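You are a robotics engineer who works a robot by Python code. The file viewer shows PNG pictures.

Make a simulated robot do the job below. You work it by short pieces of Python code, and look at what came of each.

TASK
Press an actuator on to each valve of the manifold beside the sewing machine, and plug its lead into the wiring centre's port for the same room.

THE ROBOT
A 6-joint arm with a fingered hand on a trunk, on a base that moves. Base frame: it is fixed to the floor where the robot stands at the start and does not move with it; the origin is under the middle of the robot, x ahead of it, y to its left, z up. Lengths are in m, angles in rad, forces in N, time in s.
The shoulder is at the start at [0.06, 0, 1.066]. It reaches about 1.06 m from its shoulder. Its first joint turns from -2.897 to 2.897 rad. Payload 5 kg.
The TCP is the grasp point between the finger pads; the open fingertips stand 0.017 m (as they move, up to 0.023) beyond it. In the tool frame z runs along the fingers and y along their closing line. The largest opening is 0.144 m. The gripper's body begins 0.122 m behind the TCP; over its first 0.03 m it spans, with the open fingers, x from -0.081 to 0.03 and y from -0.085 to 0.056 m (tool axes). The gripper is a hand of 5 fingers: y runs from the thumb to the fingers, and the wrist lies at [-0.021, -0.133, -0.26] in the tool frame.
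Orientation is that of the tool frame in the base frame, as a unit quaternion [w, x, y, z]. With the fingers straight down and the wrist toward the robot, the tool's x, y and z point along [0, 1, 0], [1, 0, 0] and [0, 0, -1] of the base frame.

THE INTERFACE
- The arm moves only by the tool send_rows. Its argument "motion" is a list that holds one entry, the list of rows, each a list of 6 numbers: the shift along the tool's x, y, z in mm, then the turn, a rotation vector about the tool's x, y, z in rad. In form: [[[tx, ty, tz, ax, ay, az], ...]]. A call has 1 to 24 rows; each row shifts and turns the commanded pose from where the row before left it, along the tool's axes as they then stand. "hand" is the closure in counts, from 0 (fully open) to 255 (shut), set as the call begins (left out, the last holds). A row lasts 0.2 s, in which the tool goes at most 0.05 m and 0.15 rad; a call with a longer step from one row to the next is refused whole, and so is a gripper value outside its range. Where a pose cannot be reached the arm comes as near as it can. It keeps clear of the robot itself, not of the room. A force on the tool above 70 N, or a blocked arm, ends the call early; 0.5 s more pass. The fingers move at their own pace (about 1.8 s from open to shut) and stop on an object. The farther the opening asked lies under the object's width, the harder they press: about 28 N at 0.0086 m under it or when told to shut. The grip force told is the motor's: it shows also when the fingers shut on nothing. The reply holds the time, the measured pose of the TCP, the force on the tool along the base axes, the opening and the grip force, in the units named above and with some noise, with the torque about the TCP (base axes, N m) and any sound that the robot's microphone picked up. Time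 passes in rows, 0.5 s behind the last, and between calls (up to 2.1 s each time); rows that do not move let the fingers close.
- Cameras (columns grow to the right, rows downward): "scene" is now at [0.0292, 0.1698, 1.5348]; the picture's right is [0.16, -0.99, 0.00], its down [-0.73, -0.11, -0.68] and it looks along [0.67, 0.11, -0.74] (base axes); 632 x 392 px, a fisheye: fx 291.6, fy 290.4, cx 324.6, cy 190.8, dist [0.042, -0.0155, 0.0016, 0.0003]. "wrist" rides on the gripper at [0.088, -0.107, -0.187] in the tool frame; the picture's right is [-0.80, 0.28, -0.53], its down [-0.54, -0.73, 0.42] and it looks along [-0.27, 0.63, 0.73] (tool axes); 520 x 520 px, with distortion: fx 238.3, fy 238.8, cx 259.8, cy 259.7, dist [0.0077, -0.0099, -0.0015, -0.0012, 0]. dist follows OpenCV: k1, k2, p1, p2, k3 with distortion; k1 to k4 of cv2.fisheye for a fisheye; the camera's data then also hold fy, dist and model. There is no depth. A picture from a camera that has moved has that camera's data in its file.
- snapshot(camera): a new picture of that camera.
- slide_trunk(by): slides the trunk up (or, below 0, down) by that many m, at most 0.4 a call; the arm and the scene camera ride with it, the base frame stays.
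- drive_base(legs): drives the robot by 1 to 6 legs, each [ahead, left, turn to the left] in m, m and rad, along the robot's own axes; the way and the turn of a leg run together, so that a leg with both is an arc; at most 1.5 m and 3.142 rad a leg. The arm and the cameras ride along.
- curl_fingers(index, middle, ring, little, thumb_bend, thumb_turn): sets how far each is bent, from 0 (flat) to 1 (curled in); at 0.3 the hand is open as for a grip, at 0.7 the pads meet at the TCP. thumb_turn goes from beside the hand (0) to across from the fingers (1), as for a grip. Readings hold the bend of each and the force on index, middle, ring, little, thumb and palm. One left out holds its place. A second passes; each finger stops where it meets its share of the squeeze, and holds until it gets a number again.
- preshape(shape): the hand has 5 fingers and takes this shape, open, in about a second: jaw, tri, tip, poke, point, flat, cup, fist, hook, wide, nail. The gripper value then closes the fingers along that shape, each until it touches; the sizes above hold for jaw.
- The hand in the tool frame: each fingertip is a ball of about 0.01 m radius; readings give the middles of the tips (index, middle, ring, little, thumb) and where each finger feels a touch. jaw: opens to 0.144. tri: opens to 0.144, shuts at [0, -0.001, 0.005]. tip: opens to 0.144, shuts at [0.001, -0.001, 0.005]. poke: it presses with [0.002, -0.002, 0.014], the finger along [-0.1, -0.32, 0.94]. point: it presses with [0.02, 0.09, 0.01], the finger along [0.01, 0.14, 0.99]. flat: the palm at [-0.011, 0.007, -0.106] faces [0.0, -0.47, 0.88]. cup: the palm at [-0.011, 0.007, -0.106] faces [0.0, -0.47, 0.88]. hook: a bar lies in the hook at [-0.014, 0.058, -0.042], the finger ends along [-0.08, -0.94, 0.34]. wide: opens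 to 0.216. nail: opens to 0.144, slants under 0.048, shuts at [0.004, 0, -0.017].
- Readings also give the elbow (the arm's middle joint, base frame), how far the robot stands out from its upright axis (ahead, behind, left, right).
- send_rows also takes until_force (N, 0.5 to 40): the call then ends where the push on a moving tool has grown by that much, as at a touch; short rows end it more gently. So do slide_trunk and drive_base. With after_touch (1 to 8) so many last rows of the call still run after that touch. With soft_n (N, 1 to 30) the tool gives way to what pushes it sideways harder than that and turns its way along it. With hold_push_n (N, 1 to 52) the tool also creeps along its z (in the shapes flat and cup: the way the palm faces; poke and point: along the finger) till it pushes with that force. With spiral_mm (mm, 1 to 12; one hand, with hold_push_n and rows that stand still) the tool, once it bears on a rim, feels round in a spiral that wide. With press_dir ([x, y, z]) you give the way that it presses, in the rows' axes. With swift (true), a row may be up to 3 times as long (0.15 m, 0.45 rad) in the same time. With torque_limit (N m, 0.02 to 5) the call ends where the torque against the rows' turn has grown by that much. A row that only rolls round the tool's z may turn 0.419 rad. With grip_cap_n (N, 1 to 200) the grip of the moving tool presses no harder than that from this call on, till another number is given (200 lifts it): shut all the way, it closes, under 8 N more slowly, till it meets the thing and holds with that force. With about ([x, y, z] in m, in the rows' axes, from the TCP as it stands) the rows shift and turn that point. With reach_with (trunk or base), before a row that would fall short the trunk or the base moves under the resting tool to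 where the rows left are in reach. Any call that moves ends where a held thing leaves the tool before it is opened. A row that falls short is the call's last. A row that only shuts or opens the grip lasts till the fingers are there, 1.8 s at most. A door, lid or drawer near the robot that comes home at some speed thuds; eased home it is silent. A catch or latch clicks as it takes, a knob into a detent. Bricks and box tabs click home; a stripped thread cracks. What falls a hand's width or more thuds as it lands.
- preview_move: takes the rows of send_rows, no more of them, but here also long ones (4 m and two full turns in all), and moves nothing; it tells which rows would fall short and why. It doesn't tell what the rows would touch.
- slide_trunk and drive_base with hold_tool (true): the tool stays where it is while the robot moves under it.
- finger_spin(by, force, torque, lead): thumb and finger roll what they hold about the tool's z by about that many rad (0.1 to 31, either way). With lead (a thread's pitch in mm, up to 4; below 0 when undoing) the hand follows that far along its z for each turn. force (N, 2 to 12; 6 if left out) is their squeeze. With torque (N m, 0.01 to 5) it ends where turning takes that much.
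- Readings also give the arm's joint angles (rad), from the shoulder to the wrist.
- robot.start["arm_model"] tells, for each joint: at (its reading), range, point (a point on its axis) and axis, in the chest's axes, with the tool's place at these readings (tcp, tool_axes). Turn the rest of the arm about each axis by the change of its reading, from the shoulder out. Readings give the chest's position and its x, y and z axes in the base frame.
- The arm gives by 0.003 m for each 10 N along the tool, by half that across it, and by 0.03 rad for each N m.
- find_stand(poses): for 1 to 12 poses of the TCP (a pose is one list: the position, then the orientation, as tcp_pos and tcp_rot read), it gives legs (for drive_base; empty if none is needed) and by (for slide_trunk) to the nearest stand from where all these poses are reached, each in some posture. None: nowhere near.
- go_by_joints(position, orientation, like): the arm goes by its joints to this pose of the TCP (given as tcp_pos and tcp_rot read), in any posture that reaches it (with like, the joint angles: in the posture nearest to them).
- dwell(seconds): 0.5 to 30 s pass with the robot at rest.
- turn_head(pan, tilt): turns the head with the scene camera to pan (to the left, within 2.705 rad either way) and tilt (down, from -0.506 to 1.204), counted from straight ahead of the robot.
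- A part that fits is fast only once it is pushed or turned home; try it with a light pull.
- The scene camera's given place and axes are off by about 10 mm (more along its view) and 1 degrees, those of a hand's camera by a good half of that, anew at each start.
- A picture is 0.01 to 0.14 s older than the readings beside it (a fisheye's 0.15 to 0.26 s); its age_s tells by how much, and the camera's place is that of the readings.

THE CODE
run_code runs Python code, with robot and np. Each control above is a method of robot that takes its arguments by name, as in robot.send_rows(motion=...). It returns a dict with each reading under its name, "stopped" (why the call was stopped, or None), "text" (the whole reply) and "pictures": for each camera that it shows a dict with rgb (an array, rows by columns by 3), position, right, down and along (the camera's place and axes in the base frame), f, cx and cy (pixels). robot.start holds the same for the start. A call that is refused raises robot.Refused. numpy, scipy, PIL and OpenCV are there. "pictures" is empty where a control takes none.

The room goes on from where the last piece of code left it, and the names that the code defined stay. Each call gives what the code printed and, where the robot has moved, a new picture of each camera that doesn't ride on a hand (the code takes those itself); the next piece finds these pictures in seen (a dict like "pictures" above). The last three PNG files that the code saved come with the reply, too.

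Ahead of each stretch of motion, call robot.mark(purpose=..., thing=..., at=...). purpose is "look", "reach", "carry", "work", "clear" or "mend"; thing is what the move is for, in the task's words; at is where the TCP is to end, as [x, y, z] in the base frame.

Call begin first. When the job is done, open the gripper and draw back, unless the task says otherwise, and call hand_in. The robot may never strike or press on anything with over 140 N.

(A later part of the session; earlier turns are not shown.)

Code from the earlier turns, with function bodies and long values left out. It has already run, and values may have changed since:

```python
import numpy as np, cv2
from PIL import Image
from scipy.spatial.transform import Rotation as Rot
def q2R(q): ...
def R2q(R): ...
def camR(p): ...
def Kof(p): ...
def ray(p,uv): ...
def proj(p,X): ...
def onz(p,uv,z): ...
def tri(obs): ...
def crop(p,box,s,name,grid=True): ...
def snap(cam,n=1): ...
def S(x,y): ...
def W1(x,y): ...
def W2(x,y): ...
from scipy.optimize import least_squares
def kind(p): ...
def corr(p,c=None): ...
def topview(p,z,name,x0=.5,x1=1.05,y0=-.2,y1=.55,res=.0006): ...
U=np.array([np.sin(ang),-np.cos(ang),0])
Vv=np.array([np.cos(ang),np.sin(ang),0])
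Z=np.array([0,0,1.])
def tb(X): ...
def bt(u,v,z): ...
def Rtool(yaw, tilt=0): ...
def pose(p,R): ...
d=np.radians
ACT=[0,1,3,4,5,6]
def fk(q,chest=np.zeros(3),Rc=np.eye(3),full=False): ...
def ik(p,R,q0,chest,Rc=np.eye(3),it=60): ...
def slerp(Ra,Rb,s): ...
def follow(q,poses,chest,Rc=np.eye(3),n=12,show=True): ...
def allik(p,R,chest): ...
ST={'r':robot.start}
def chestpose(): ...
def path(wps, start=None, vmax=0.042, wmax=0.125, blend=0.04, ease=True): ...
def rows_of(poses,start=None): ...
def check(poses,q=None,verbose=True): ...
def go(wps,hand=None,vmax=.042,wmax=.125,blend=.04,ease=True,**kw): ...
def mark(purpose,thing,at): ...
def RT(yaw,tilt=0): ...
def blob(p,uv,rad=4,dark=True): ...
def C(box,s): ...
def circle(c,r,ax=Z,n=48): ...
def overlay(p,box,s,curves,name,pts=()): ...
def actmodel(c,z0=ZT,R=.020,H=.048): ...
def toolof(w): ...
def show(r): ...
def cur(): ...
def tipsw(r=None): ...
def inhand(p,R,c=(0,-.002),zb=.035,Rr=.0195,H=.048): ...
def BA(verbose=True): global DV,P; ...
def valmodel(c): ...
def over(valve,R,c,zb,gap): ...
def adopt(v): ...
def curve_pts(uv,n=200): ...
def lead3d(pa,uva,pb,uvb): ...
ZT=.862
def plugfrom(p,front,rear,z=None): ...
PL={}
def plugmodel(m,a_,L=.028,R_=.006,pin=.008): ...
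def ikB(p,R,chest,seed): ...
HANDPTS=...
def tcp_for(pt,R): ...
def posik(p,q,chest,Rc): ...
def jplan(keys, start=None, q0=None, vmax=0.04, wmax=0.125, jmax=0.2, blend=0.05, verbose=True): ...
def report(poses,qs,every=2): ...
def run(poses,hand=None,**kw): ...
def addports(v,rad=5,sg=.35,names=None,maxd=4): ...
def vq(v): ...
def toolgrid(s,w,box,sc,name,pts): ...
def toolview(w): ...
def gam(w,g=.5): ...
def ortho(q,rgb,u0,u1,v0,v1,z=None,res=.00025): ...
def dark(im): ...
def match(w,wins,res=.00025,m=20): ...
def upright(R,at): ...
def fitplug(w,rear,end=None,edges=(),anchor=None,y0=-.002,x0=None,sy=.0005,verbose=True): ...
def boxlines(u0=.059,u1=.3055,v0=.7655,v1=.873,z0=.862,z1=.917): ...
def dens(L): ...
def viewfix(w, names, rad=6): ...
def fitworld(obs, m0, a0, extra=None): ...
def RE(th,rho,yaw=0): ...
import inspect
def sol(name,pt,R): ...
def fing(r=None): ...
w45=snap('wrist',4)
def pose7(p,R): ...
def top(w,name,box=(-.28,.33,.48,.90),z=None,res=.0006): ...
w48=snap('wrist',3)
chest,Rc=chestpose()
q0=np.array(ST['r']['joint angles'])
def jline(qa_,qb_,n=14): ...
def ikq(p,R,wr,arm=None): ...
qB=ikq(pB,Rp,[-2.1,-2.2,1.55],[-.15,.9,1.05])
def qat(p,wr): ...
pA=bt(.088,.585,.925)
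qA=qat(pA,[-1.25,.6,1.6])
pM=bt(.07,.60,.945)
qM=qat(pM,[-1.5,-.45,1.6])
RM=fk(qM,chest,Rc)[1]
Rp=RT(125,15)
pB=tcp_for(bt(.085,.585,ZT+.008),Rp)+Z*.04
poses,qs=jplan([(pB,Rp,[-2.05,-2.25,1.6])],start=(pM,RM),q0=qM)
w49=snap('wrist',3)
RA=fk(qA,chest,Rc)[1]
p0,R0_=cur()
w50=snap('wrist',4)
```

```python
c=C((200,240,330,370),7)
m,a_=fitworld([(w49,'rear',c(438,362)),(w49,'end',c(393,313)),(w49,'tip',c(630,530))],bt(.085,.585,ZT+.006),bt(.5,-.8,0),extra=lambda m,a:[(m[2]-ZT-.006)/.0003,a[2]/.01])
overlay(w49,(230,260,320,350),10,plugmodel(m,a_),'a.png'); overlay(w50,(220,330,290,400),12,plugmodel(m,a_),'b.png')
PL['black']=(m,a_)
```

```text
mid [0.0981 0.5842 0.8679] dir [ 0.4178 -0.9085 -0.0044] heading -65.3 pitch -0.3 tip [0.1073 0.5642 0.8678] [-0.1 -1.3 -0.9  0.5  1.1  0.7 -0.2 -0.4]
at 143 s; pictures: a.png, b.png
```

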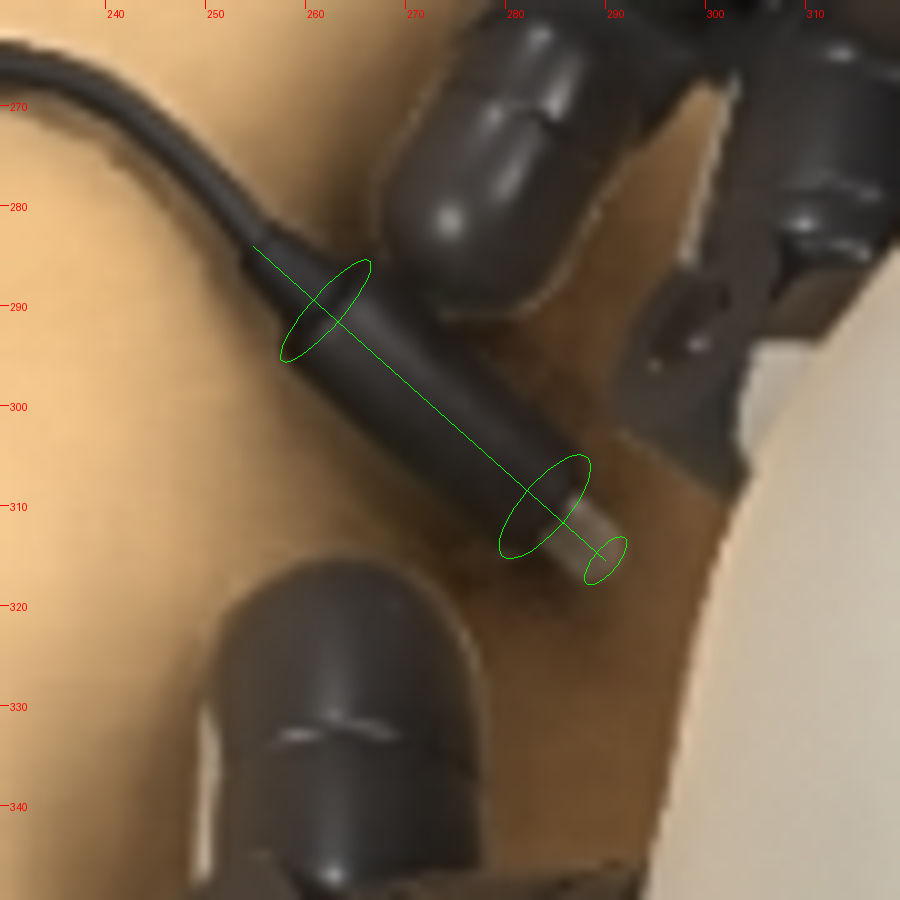

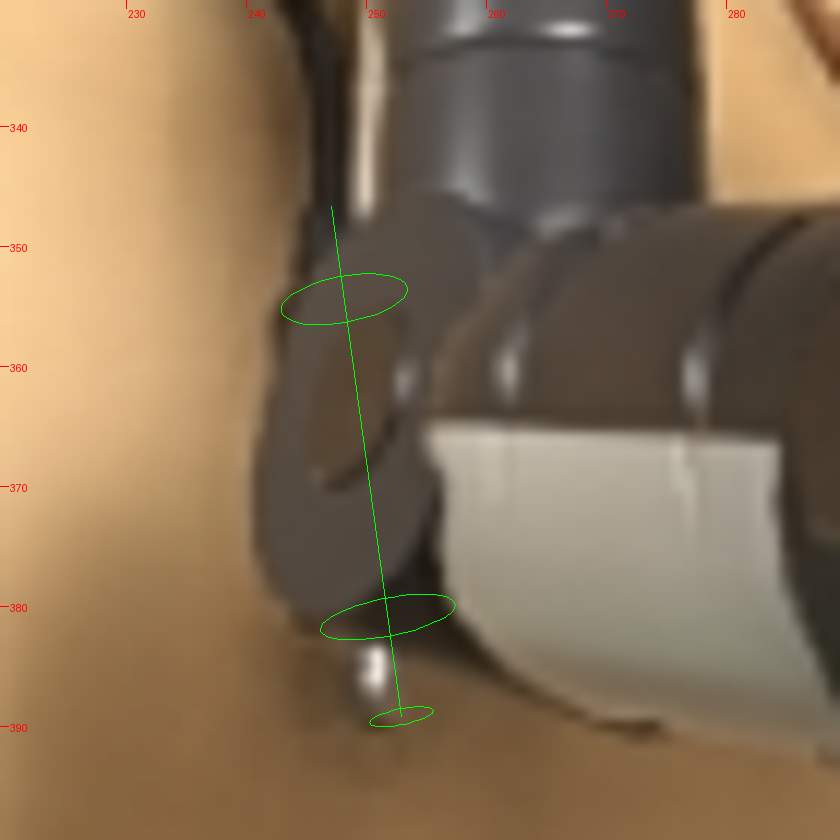

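```python
BALL=np.array([.0045,-.002,-.0168])
def pickpose(m,a_,th=15,back=.005):
    t=tb(a_); hd=np.degrees(np.arctan2(t[1],t[0])); R=RT(hd+180,th)
    ah=a_-Z*a_[2]; ah/=np.linalg.norm(ah)
    b=m-ah*back; b[2]=ZT+.0107
    return b-R@BALL,R
m=bt(.097,.584,ZT+.006); a_=bt(np.cos(d(-66)),np.sin(d(-66)),0)
pk,Rp=pickpose(m,a_)
mark('reach','plug of the black lead',pk)
poses,qs=jplan([(pk+Z*.028,Rp,[-2.0,-2.15,1.7])]); 
r=run(poses,hand=210); print(r['fingertips'])
w51=snap('wrist',4); overlay(w51,(215,255,325,365),9,plugmodel(m,a_),'a.png')
```

```text
key 0 [-0.11  0.86  1.14 -2.03 -2.15  1.7 ] e0.0002
  rows 18 limits ok qmin [-0.11  0.03  1.14 -2.03 -2.15  1.6 ] qmax [ 0.14  0.86  2.29 -1.5  -0.45  1.7 ]
t 147.2 stopped: None | tb [0.0934 0.5903 0.8833] F [0.5, 0.3, -0.5] T [-0.04, -0.03, 0.02] w 0.0246 gf 0.0 [0.0, 0.1, 0.0, 0.0, 0.0, 0.0] q [-0.11  0.87  0.    1.12 -2.03 -2.16  1.71]
   err mm [ 2.5  0.6 -0. ] rad [-0.002  0.004  0.001]
[[0.003, 0.0233, -0.0149], [-0.0133, -0.006, -0.0667], [-0.0347, -0.0096, -0.0787], [-0.0521, -0.0114, -0.0882], [0.0029, -0.0235, -0.0182]]
at 147 s; pictures: scene, a.png
```

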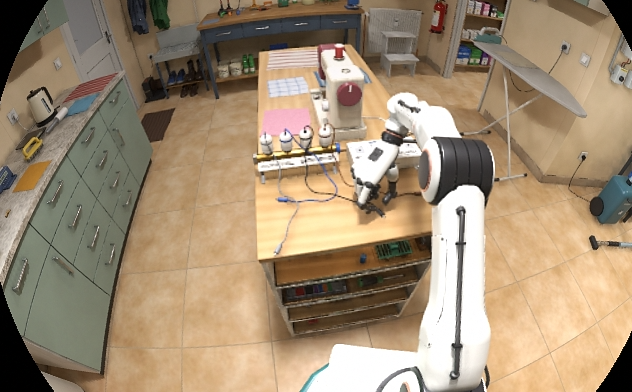

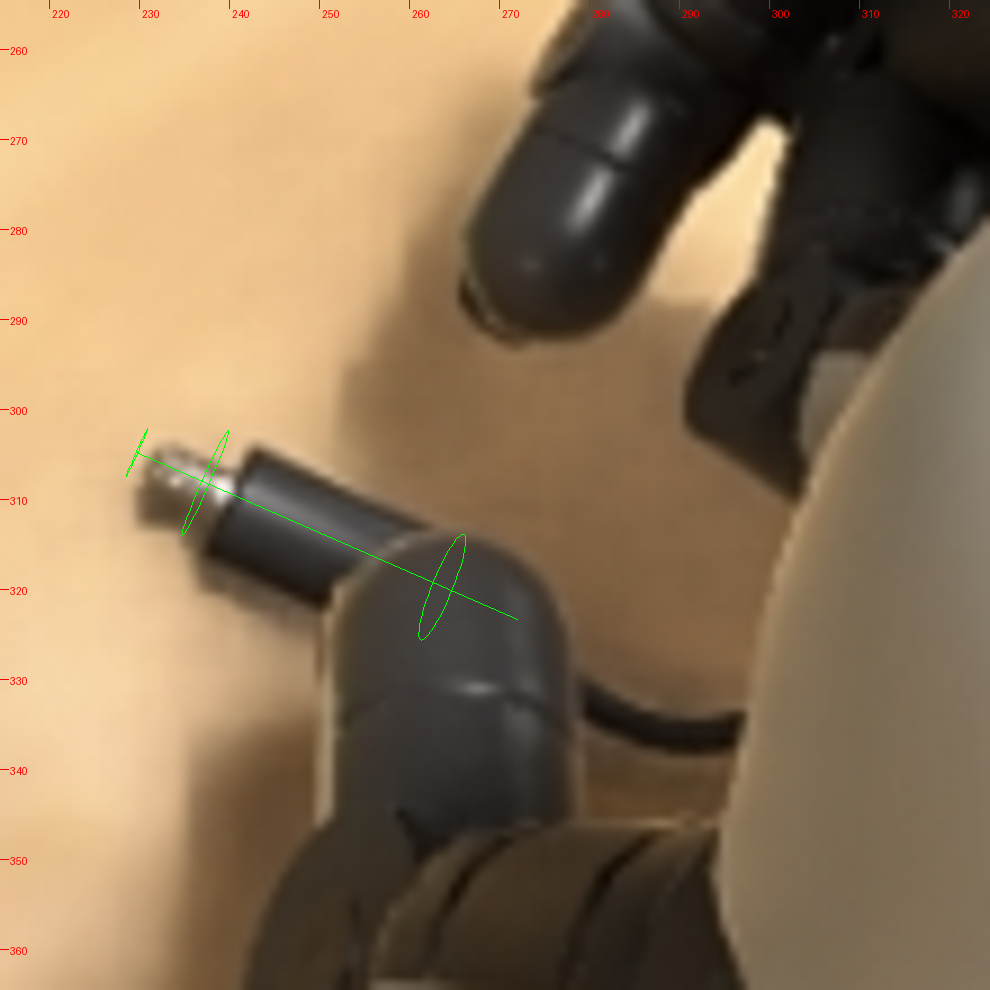

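```python
c=C((215,255,325,365),9)
flat=lambda m,a:[(m[2]-ZT-.006)/.0003,a[2]/.01]
m,a_=fitworld([(w51,'front',c(229,500)),(w51,'tip',c(152,458)),(w51,'edge',c(410,519)),(w51,'edge',c(320,603)),(w51,'edge',c(262,448)),(w51,'edge',c(208,556))],m,a_,extra=flat)
overlay(w51,(220,285,290,345),14,plugmodel(m,a_),'a.png')
BALL=np.array([.0040,-.0008,-.0168])
pk,Rp=pickpose(m,a_); print(tb(pk),tb(cur()[0]), np.degrees(Rot.from_matrix(Rp@cur()[1].T).as_rotvec()))
```

```text
mid [0.0968 0.5865 0.868 ] dir [ 3.829e-01 -9.238e-01  2.000e-04] heading -67.5 pitch 0.0 tip [0.1052 0.5662 0.868 ] [-1.1 -1.   1.   1.3  0.1 -0.2  0.5  1.   0.1  0. ]
[0.0943 0.5904 0.8554] [0.0934 0.5903 0.8833] [ 0.11600393 -0.23107575 -1.54102682]
at 147 s; pictures: a.png
```

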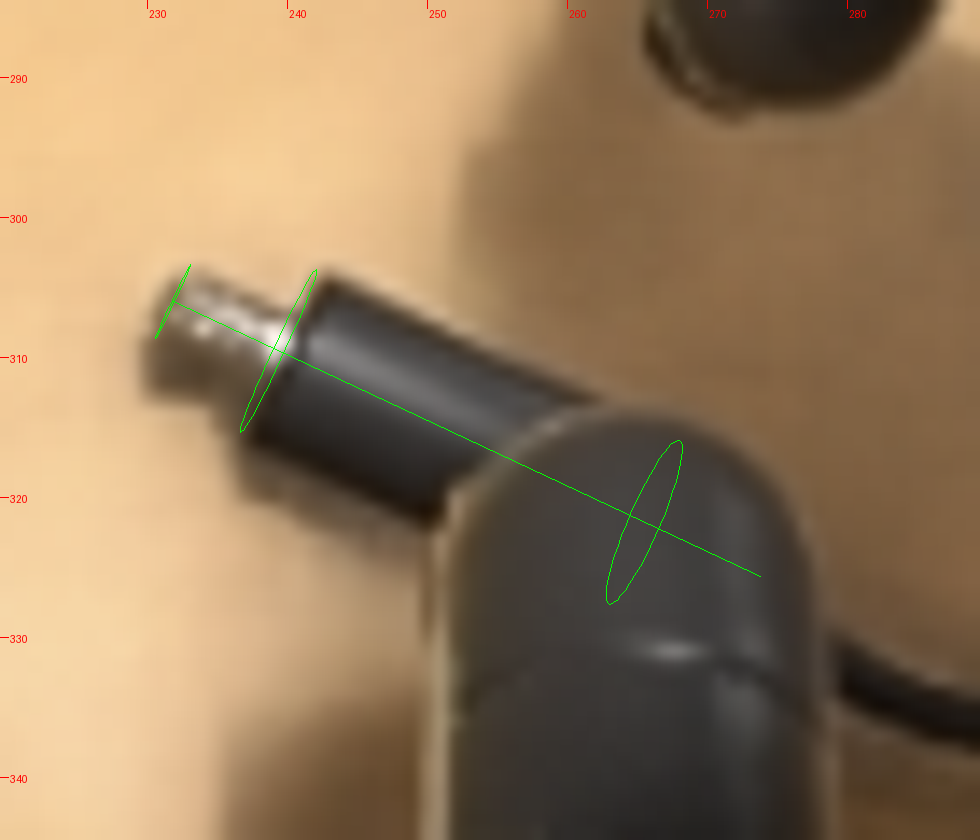

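```python
def down(): return [float(x) for x in cur()[1].T@(-Z)]
mark('reach','plug of the black lead',pk)
r=go([(pk+Z*.004,Rp)],vmax=.02)
dn=np.array(down())
r=show(robot.send_rows(motion=[[list(dn*2.5)+[0,0,0]]*4],until_force=2.5)); fing()
w52=snap('wrist',3); overlay(w52,(215,255,325,365),9,plugmodel(m,a_),'a.png')
```

```text
t 148.2 stopped: None | tb [0.095  0.5893 0.8597] F [0.7, 0.2, 0.1] T [0.03, 0.03, -0.01] w 0.0246 gf 0.0 [0.0, 0.0, 0.0, 0.0, 0.0, 0.1] q [-0.1   0.89  0.    1.15 -2.06 -2.08  1.65]
   err mm [-0.8 -1.   0.3] rad [ 0.005 -0.001  0.004]
t 149.4 stopped: stopped in row 4: the force on the tool changed by as much as was asked; the commanded pose now lies on the row's line, as far along as the tool got | tb [0.096  0.591  0.8546] F [0.3, 0.8, 1.4] T [-0.03, 0.04, 0.01] w 0.0248 gf 0.0 [1.0, 0.0, 0.0, 0.0, 0.1, 0.0] q [-0.1   0.9   0.    1.15 -2.06 -2.07  1.65]
   > touch: [[-0.0026, 0.0162, -0.0061], -, -, -, -]
   > stopped in row 4: the force on the tool changed by as much as was asked; the commanded pose now lies on the row's line, as far along as the tool got
   idx [ 0.0038  0.0227 -0.0159] thb [ 0.0029 -0.0235 -0.0182] dist 0.0463 touch [-0.0026, 0.0162, -0.0061] None bend [0.72, 0.93, 0.95, 0.96, 0.48, 1.0] meanF None
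at 149 s; pictures: scene, a.png
```

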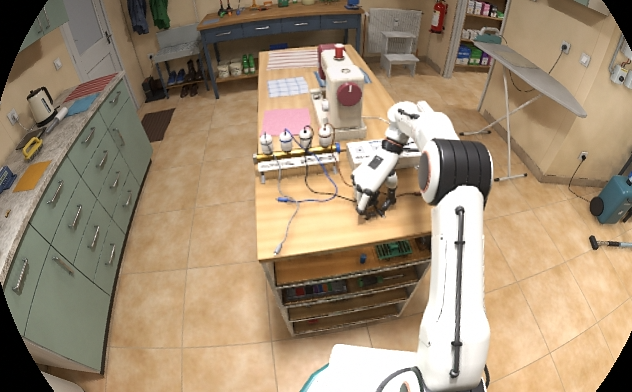

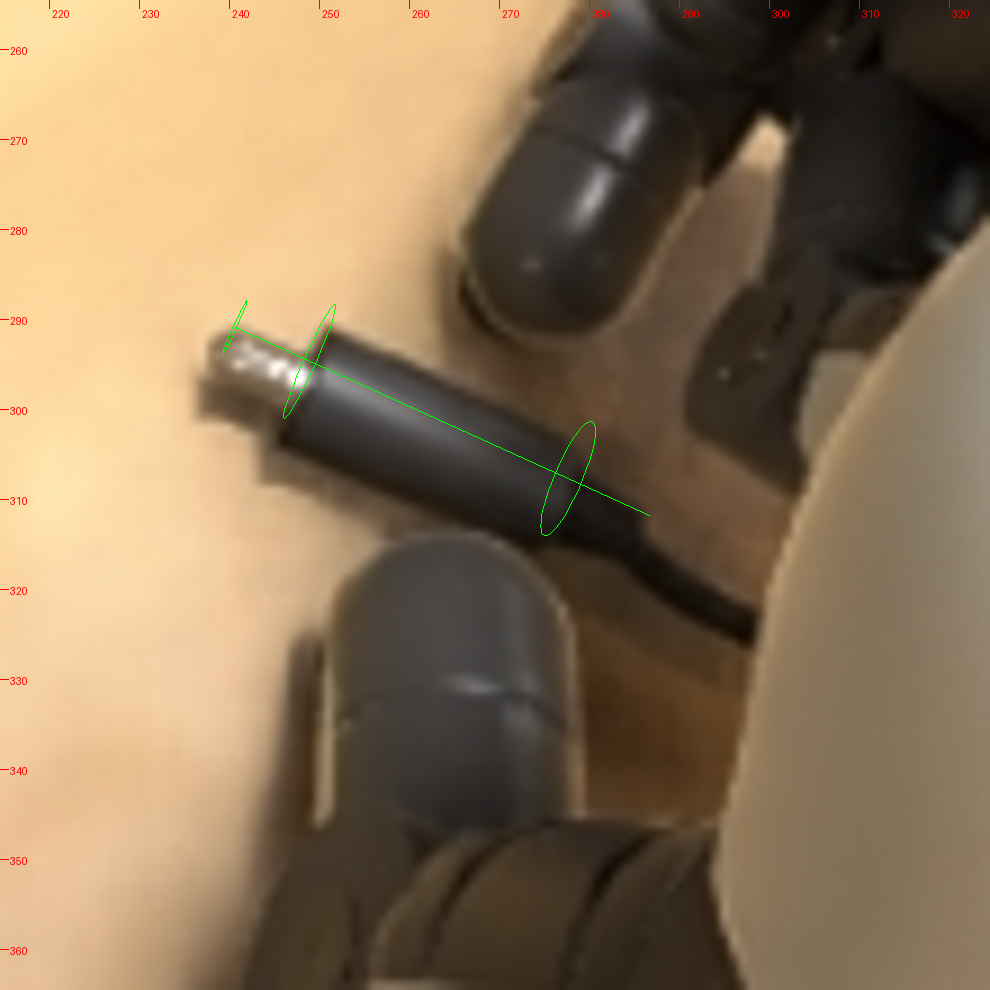

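```python
r=show(robot.send_rows(motion=[[[0]*6]*2],hand=255,grip_cap_n=5,hold_push_n=3)); fing()
w53=snap('wrist',3); crop(w53,(220,265,310,345),11,'a.png')
```

```text
t 151.6 stopped: None | tb [0.0947 0.5908 0.8535] F [-0.5, 0.5, 3.1] T [-0.04, 0.02, -0.02] w 0.0071 gf 5.6 [5.0, 0.0, 0.0, 0.1, 5.0, 0.1] q [-0.1   0.9   0.    1.15 -2.07 -2.07  1.64]
   > mean force: [-0.34, 0.16, 3.91]
   > touch: [[0.0039, 0.005, -0.0127], -, -, -, [0.0008, -0.0072, -0.0131]]
   idx [ 0.0048  0.0117 -0.0157] thb [ 0.0025 -0.0158 -0.0185] dist 0.0277 touch [0.0039, 0.005, -0.0127] [0.0008, -0.0072, -0.0131] bend [0.74, 0.99, 1.0, 1.0, 0.52, 1.0] meanF [-0.34, 0.16, 3.91]
at 152 s; pictures: scene, a.png
```

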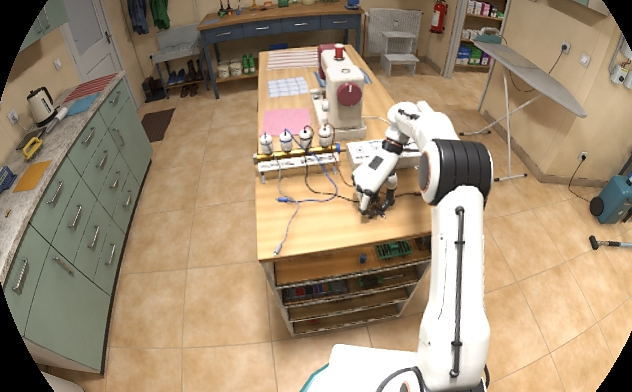

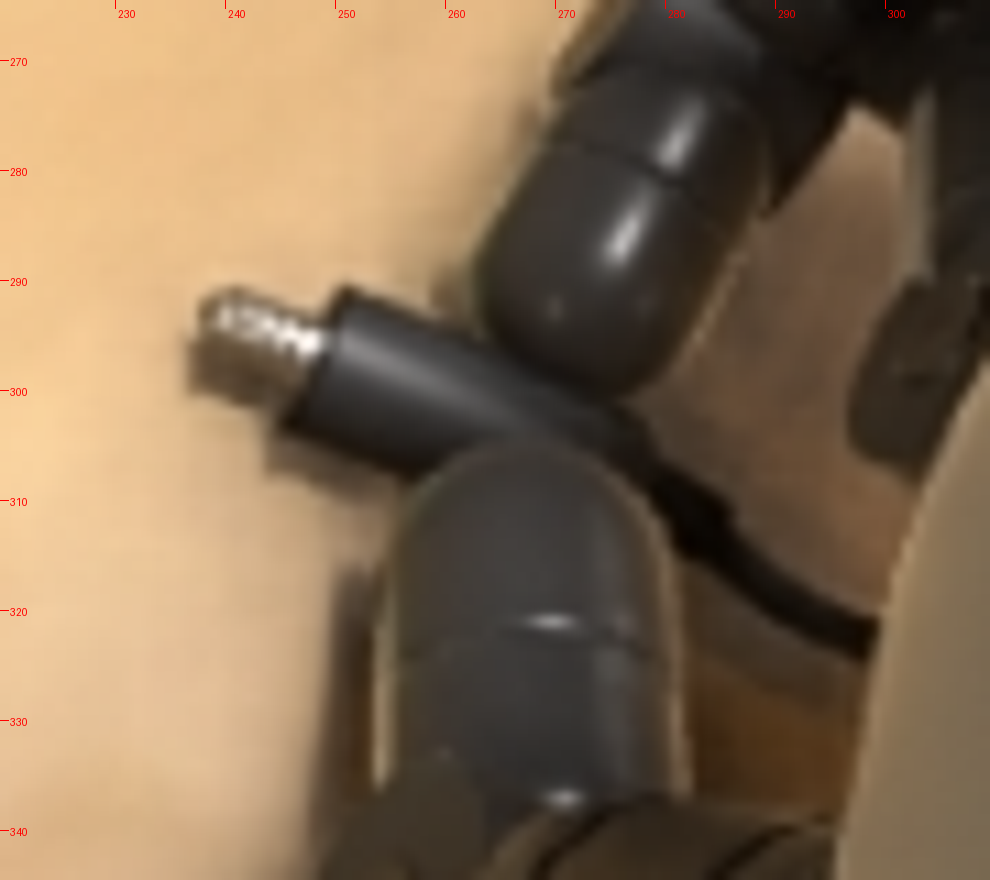

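```python
c=C((220,265,310,345),11)
m,a_=fitworld([(w53,'front',c(310,358)),(w53,'tip',c(202,311)),(w53,'end',c(718,535)),(w53,'edge',c(480,343)),(w53,'edge',c(400,470)),(w53,'edge',c(350,286)),(w53,'edge',c(280,427))],m,a_,extra=flat)
p,R=toolof(w53); MT=R.T@(m-p); AT=R.T@a_; print(MT.round(4),AT.round(3),np.degrees(np.arcsin(AT[2])))
overlay(w53,(220,265,310,345),11,plugmodel(m,a_),'a.png')
def fitplus(w,obs,m0,a0,r=None,sy=.0006,sa=.04,verbose=True,extra=None):
    # in-hand fit, tip toward +x; the axis passes midway between the balls in y
    q=corr(toolview(w)); f=np.array((r or ST['r'])['fingertips']); B=(f[0]+f[4])/2
    def mk(x):
        at=np.array([np.cos(x[3]),x[4],np.sin(x[3])]); return x[:3],at/np.linalg.norm(at)
    def res(x):
        m,at=mk(x); o=[]
        for k,uv in obs:
            if k=='edge':
                n=np.cross(ray(q,uv),at); n/=np.linalg.norm(n); o.append((abs(n@(m-q['position']))-.006)/.0003)
            else: o+=list((proj(q,m+at*{'rear':-.014,'front':.014,'end':-.0225,'tip':.022}[k])-uv)/.4)
        g=m+at*((B-m)@at); yy=(f[0]-f[4])/np.linalg.norm(f[0]-f[4])
        o+=[((g-B)@yy)/sy,(at[1]-a0[1])/sa]
        if extra: o+=list(extra(m,at))
        return o
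    s=least_squares(res,np.r_[m0,np.arcsin(a0[2]),a0[1]],x_scale=[.001]*3+[.05]*2); m,at=mk(s.x); g=m+at*((B-m)@at)
    if verbose: print('m',m.round(4),'theta %.1f ay %.3f d %.4f back %.4f'%(np.degrees(s.x[3]),s.x[4],np.linalg.norm(g-B),(m-g)@at),'tip',(m+at*.022).round(4),np.round(s.fun,1))
    return m,at
ob=[('front',c(310,358)),('tip',c(202,311)),('end',c(718,535)),('edge',c(480,343)),('edge',c(400,470)),('edge',c(350,286)),('edge',c(280,427))]
fitplus(w53,ob,MT,AT)
HP=np.array([[.105,-.107,-.187],[.11,-.125,-.21],[.034,.05,-.09],[.03,-.06,-.08],[.024,.063,-.045],[.02,-.055,-.03],[-.07,.03,-.055],[-.082,.06,-.1],[.04,-.133,-.26]])
def hover(port,R,MT,AT,h): return port+Z*h-R@(MT+AT*.022)
def clear(poses,every=2):
    q=np.array(ST['r']['joint angles'])
    for i,(p_,R_) in enumerate(poses):
        q,e=ik(p_,R_,q,*chestpose()); H=tb(HP@R_.T+p_)
        if i%every==0 or i==len(poses)-1: print(i,'tip',tb(p_+R_@(MT+AT*.022)).round(3),'cam',H[0].round(3),'idx',H[4].round(3),'minz %.3f'%H[:,2].min(),q[ACT].round(2),'e%.4f'%e)
p0,R0_=cur(); Ri=upright(RT(100,-75),AT); ph=hover(P['pBATH'],Ri,MT,AT,.010)
wps=[(p0+Z*.022,R0_),(bt(.105,.72,.965),slerp(R0_,Ri,.6)),(ph+Z*.012-Vv*.02,Ri),(ph,Ri)]
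poses=path(wps,blend=.03); clear(poses); print(tb(Ri.T).round(2))
```

```text
mid [0.0985 0.5864 0.868 ] dir [ 4.019e-01 -9.157e-01  5.000e-04] heading -66.3 pitch 0.0 tip [0.1073 0.5662 0.868 ] [-1.2 -1.2  1.4  0.   0.5 -0.5  0.2 -1.4  0.3  0.1 -0.   0.1]
[ 0.009  -0.0017 -0.0126] [ 0.968 -0.018  0.251] 14.527893563698072
m [ 0.0094 -0.0024 -0.0137] theta 12.8 ay -0.033 d 0.0020 back 0.0064 tip [ 0.0309 -0.0031 -0.0088] [-1.4 -1.5  1.8 -0.1  0.6 -0.6  0.2 -1.9  0.1  0.1  0.1 -0.4]
0 tip [0.107 0.567 0.884] cam [0.215 0.582 1.076] idx [0.041 0.556 0.919] minz 0.903 [-0.1   0.88  1.14 -2.05 -2.1   1.66] e0.0000
2 tip [0.11  0.592 0.904] cam [0.228 0.567 1.089] idx [0.045 0.576 0.94 ] minz 0.927 [-0.06  0.78  1.22 -2.05 -1.93  1.46] e0.0000
4 tip [0.112 0.622 0.919] cam [0.241 0.555 1.085] idx [0.049 0.6   0.955] minz 0.945 [-0.02  0.68  1.32 -2.02 -1.75  1.22] e0.0000
6 tip [0.113 0.654 0.934] cam [0.25  0.549 1.071] idx [0.053 0.626 0.968] minz 0.961 [ 0.03  0.61  1.41 -1.93 -1.6   0.97] e0.0000
8 tip [0.114 0.688 0.949] cam [0.256 0.552 1.05 ] idx [0.055 0.653 0.98 ] minz 0.975 [ 0.07  0.57  1.49 -1.79 -1.48  0.7 ] e0.0000
10 tip [0.108 0.726 0.947] cam [0.251 0.568 1.006] idx [0.05  0.687 0.974] minz 0.970 [ 0.09  0.58  1.56 -1.59 -1.39  0.39] e0.0000
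12 tip [0.1   0.767 0.942] cam [0.241 0.597 0.955] idx [0.042 0.724 0.964] minz 0.955 [ 0.09  0.64  1.6  -1.33 -1.38  0.08] e0.0000
14 tip [0.093 0.81  0.935] cam [0.229 0.638 0.907] idx [0.035 0.764 0.952] minz 0.907 [ 0.08  0.76  1.56 -1.09 -1.44 -0.15] e0.0000
15 tip [0.092 0.823 0.927] cam [0.229 0.651 0.898] idx [0.035 0.777 0.944] minz 0.898 [ 0.07  0.8   1.51 -1.09 -1.43 -0.14] e0.0000
[[ 0.03 -0.25 -0.97]
 [-0.98 -0.17  0.02]
 [-0.17  0.95 -0.25]]
at 152 s; pictures: a.png
```

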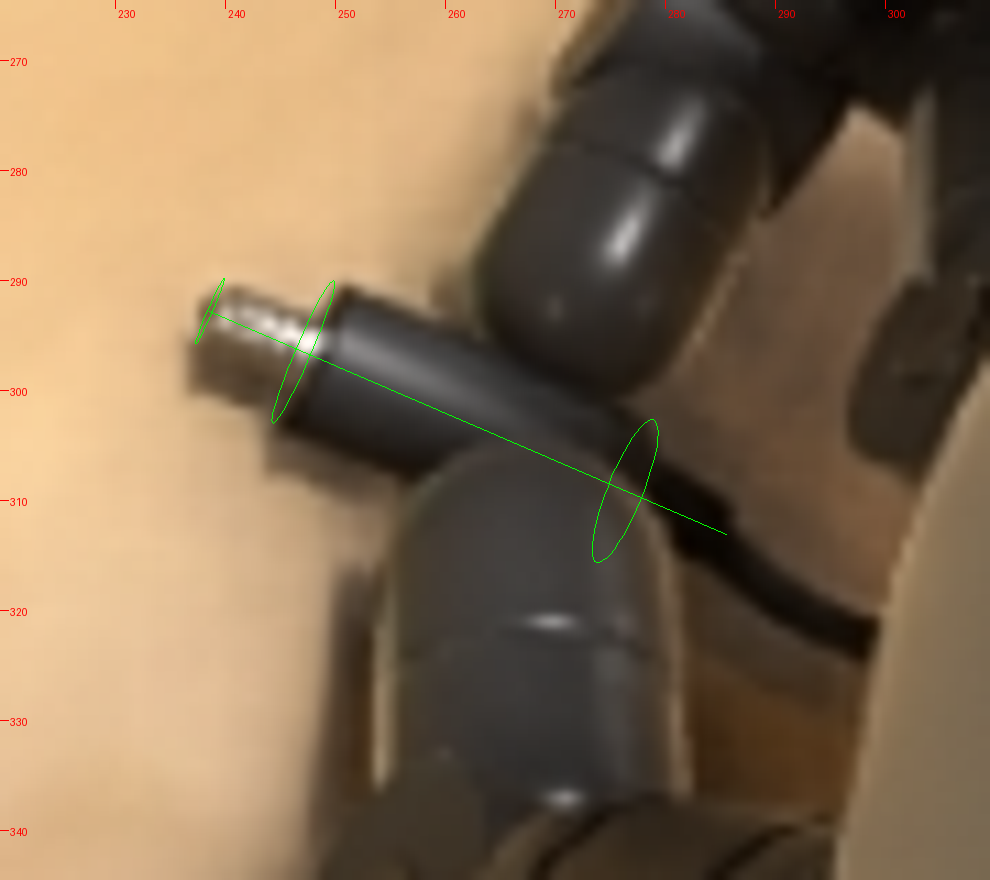

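```python
p0,R0_=cur(); Ri=upright(RT(110,-75),AT); ph=hover(P['pBATH'],Ri,MT,AT,.010)
mark('carry','plug of the black lead',ph)
first=[(p0+Z*.007,R0_),(p0+Z*.016,R0_)]
wps=[(p0+Z*.026,R0_),(bt(.10,.73,.965),slerp(R0_,Ri,.65)),(ph+Z*.012-Vv*.015,Ri),(ph,Ri)]
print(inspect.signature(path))
poses=first+path(wps,blend=.03,start=first[-1]) if 'start' in inspect.signature(path).parameters else None
if poses is None:
    w_=ST['w']; _c=cur; cur=lambda:first[-1]; poses=first+path(wps,blend=.03); cur=_c
clear(poses,4)
r=run(poses); fing()
w54=snap('wrist',4); overlay(w54,(210,255,310,345),10,[],'a.png',pts=[P['pBATH']]); crop(w54,(0,0,520,520),2,'b.png')
```

```text
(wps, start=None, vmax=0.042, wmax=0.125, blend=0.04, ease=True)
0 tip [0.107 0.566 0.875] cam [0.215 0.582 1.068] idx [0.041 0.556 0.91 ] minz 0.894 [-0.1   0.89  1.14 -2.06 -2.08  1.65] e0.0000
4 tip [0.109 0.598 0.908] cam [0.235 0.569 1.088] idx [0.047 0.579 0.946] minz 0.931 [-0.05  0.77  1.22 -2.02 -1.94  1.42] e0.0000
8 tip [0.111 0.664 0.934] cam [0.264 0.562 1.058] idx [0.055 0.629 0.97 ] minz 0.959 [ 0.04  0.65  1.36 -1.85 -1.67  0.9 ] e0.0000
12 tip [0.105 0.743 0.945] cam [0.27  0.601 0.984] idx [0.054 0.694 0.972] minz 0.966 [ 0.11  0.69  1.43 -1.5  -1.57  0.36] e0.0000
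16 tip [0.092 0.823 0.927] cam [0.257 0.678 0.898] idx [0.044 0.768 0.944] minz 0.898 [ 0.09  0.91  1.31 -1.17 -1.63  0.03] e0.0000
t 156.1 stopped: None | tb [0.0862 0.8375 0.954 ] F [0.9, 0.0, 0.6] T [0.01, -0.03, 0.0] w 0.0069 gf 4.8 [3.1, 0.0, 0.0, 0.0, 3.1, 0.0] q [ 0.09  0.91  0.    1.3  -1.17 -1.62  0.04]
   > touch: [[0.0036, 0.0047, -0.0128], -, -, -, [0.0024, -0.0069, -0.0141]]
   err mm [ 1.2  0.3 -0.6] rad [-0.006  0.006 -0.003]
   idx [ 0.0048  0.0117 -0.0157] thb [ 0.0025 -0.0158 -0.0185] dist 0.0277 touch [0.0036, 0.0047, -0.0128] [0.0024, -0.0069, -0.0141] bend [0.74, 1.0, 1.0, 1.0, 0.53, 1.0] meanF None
at 156 s; pictures: scene, a.png, b.png
```

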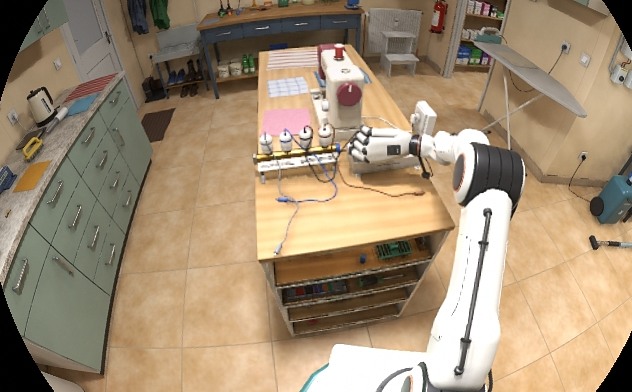

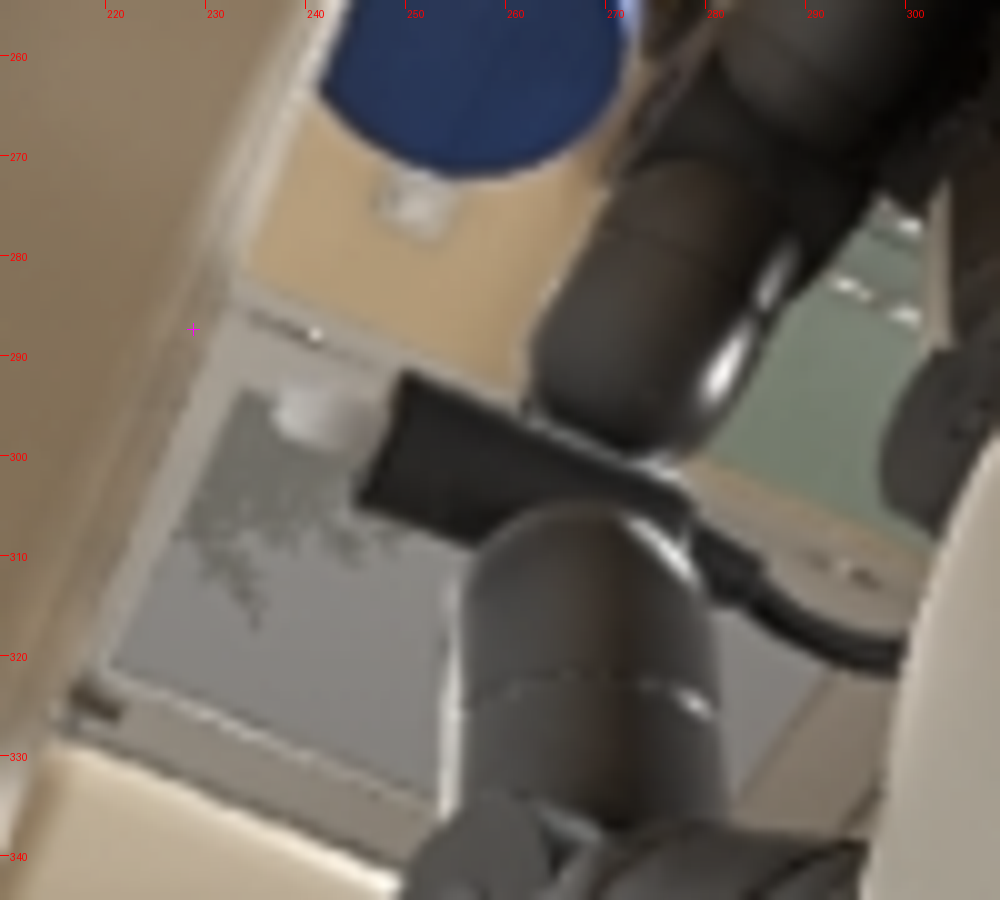

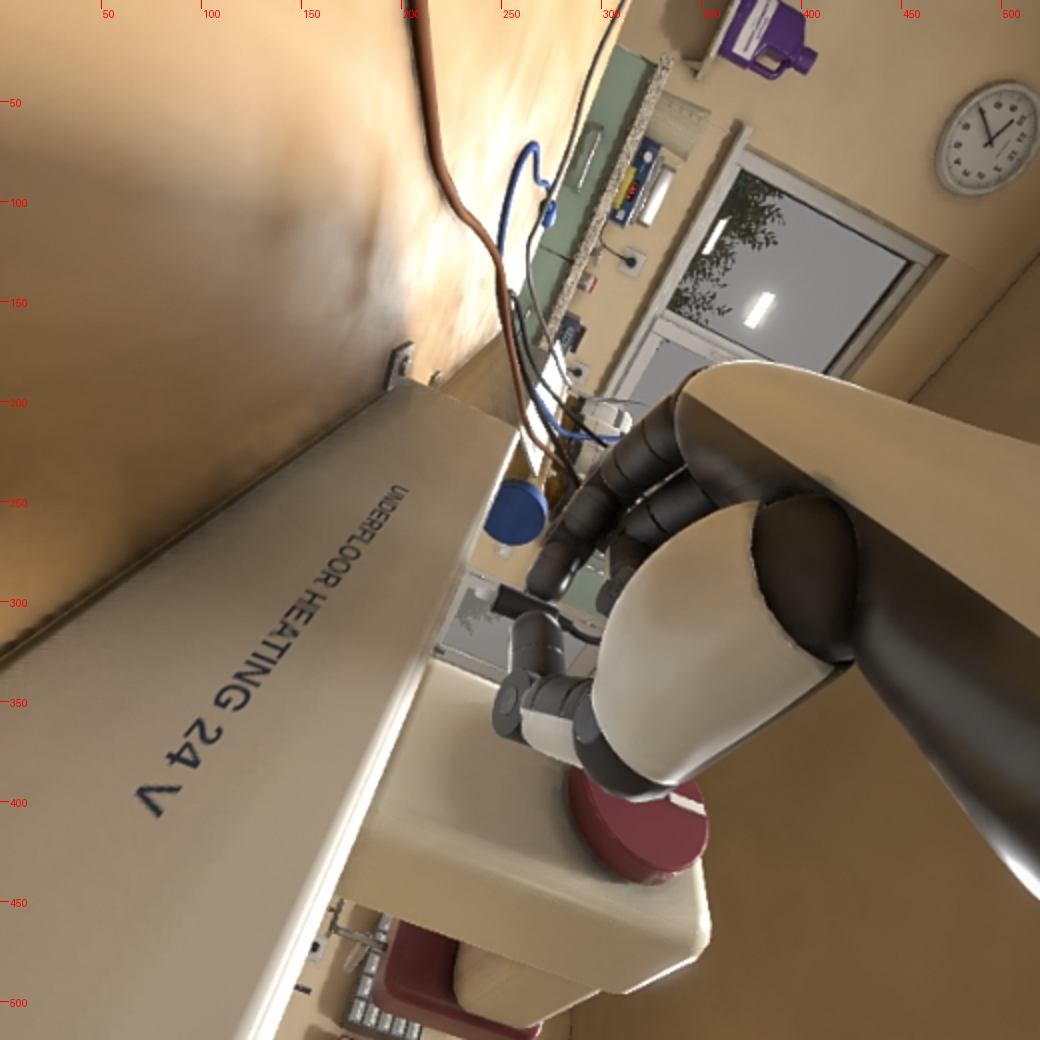

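```python
s54=snap('scene',8); overlay(s54,(325,120,405,180),12,[],'a.png',pts=[P['pBATH']])
w54=snap('wrist',10)
def front(w,vv=.7655,u0=.05,u1=.31,z0=.855,z1=.925,res=.00025):
    us=np.arange(u0,u1,res); zs=np.arange(z1,z0,-res); UU,ZZ=np.meshgrid(us,zs)
    X=UU.reshape(-1,1)*U+vv*Vv+ZZ.reshape(-1,1)*Z
    uv=proj(corr(w),X).reshape(*UU.shape,2).astype(np.float32)
    return cv2.remap(w['rgb'],uv[...,0],uv[...,1],cv2.INTER_CUBIC)
Image.fromarray(np.vstack([front(w) for w in (w54,w48,w45)])).save('b.png')
crop(w54,(225,280,300,335),14,'c.png')
```

```text
at 156 s; pictures: a.png, b.png, c.png
```

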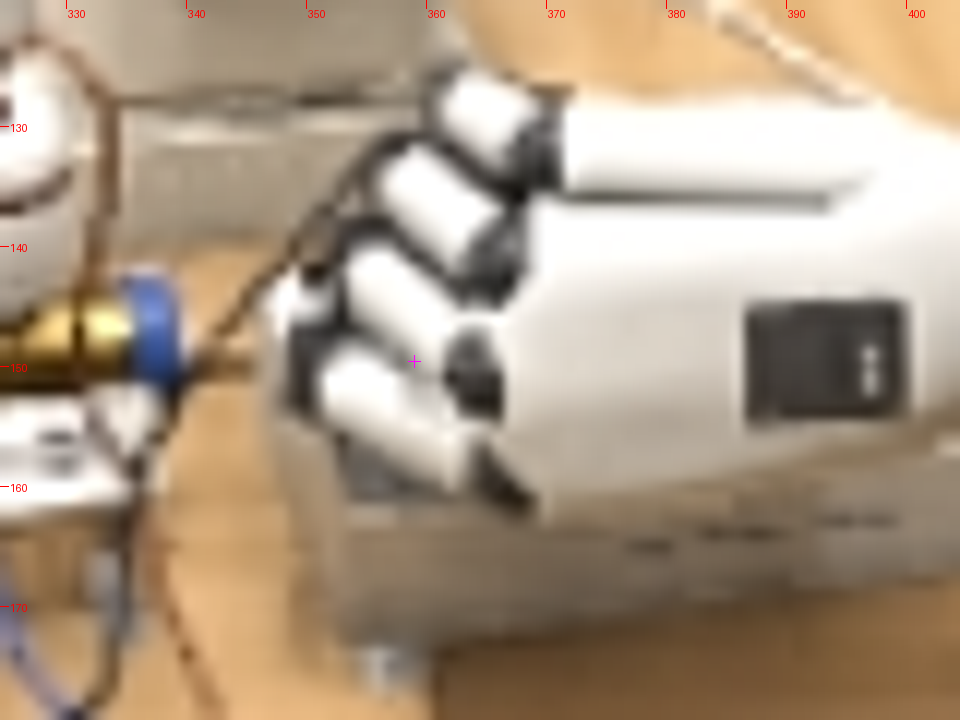

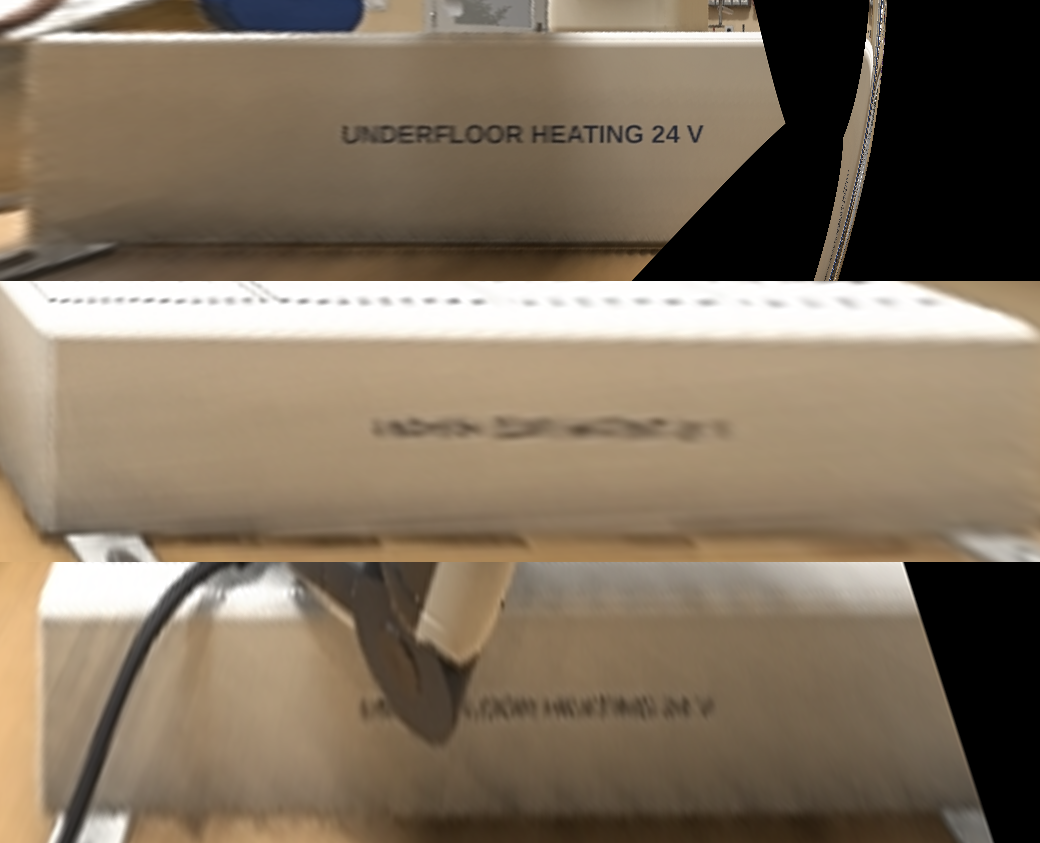

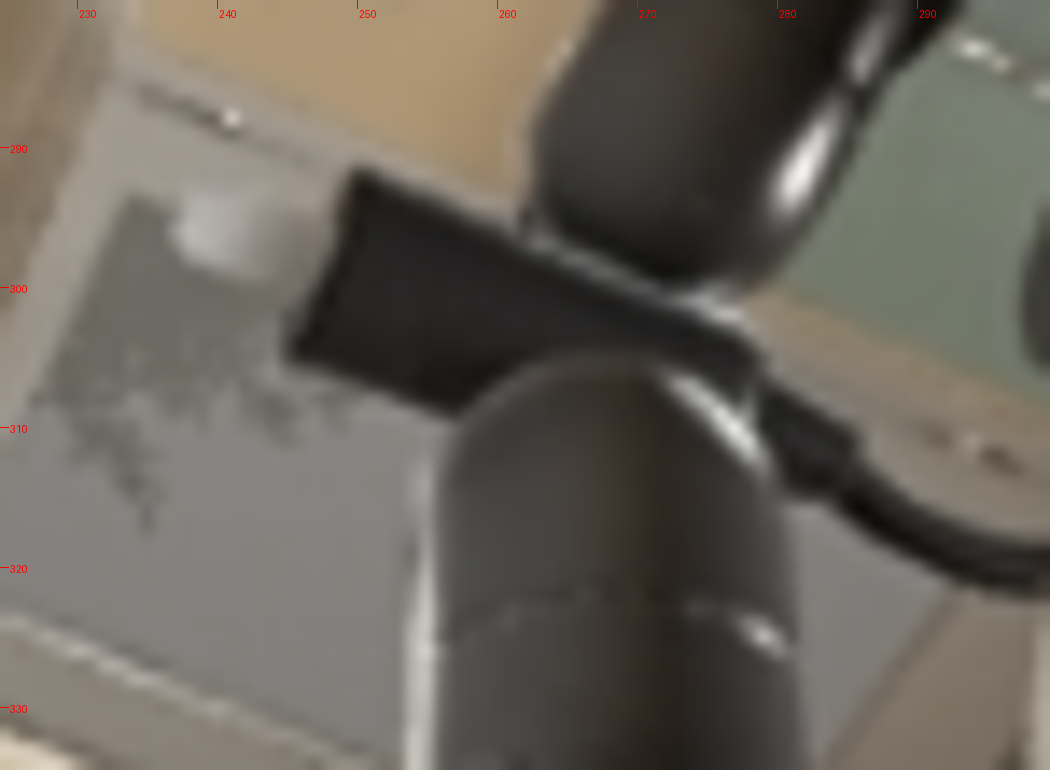

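```python
WV={k:v for k,v in globals().items() if k[0]=='w' and k[1:].isdigit() and isinstance(v,dict) and 'rgb' in v and v['rgb'].shape[0]==520}
from PIL import ImageDraw
strips=[];names=[]
for k in sorted(WV,key=lambda s:int(s[1:])):
    w=WV[k]; q=corr(w); X=np.array([bt(.138,.762,.89),bt(.229,.762,.89)]); 
    uv=proj(q,X); vis=((uv>5)&(uv<515)).all() and ((X-q['position'])@q['along']>0).all() and tb(q['position'])[1]<.74
    if vis:
        a=front(w,.762,.12,.25,.88,.90,.0004); b=ortho(q,w['rgb'],.07,.30,.81,.836,res=.00052)[:a.shape[0]]
        im=Image.fromarray(np.hstack([a[:b.shape[0]],b,np.zeros((b.shape[0],200,3),np.uint8)])); ImageDraw.Draw(im).text((a.shape[1]+b.shape[1]+4,10),'%s %s %.0f'%(k,tb(q['position']).round(2),np.linalg.norm(uv[0]-uv[1])),fill=(255,255,0)); strips.append(np.array(im)); names.append(k)
print(names); Image.fromarray(np.vstack(strips)).save('a.png')
```

```text
['w0', 'w1', 'w2', 'w3', 'w4', 'w8', 'w9', 'w13', 'w14', 'w15', 'w20', 'w21', 'w22', 'w23', 'w24', 'w25', 'w26', 'w27', 'w28', 'w29', 'w30', 'w31', 'w32', 'w33', 'w34', 'w35', 'w36', 'w37', 'w39', 'w40', 'w41', 'w42', 'w43', 'w44', 'w45', 'w46', 'w47', 'w48', 'w49', 'w50', 'w54']
at 156 s; pictures: none, as the robot has not moved
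```

```python
Image.fromarray(np.vstack(strips[:20])).save('b.png'); Image.fromarray(np.vstack(strips[20:])).save('c.png')
```

```text
at 156 s; pictures: b.png, c.png
```

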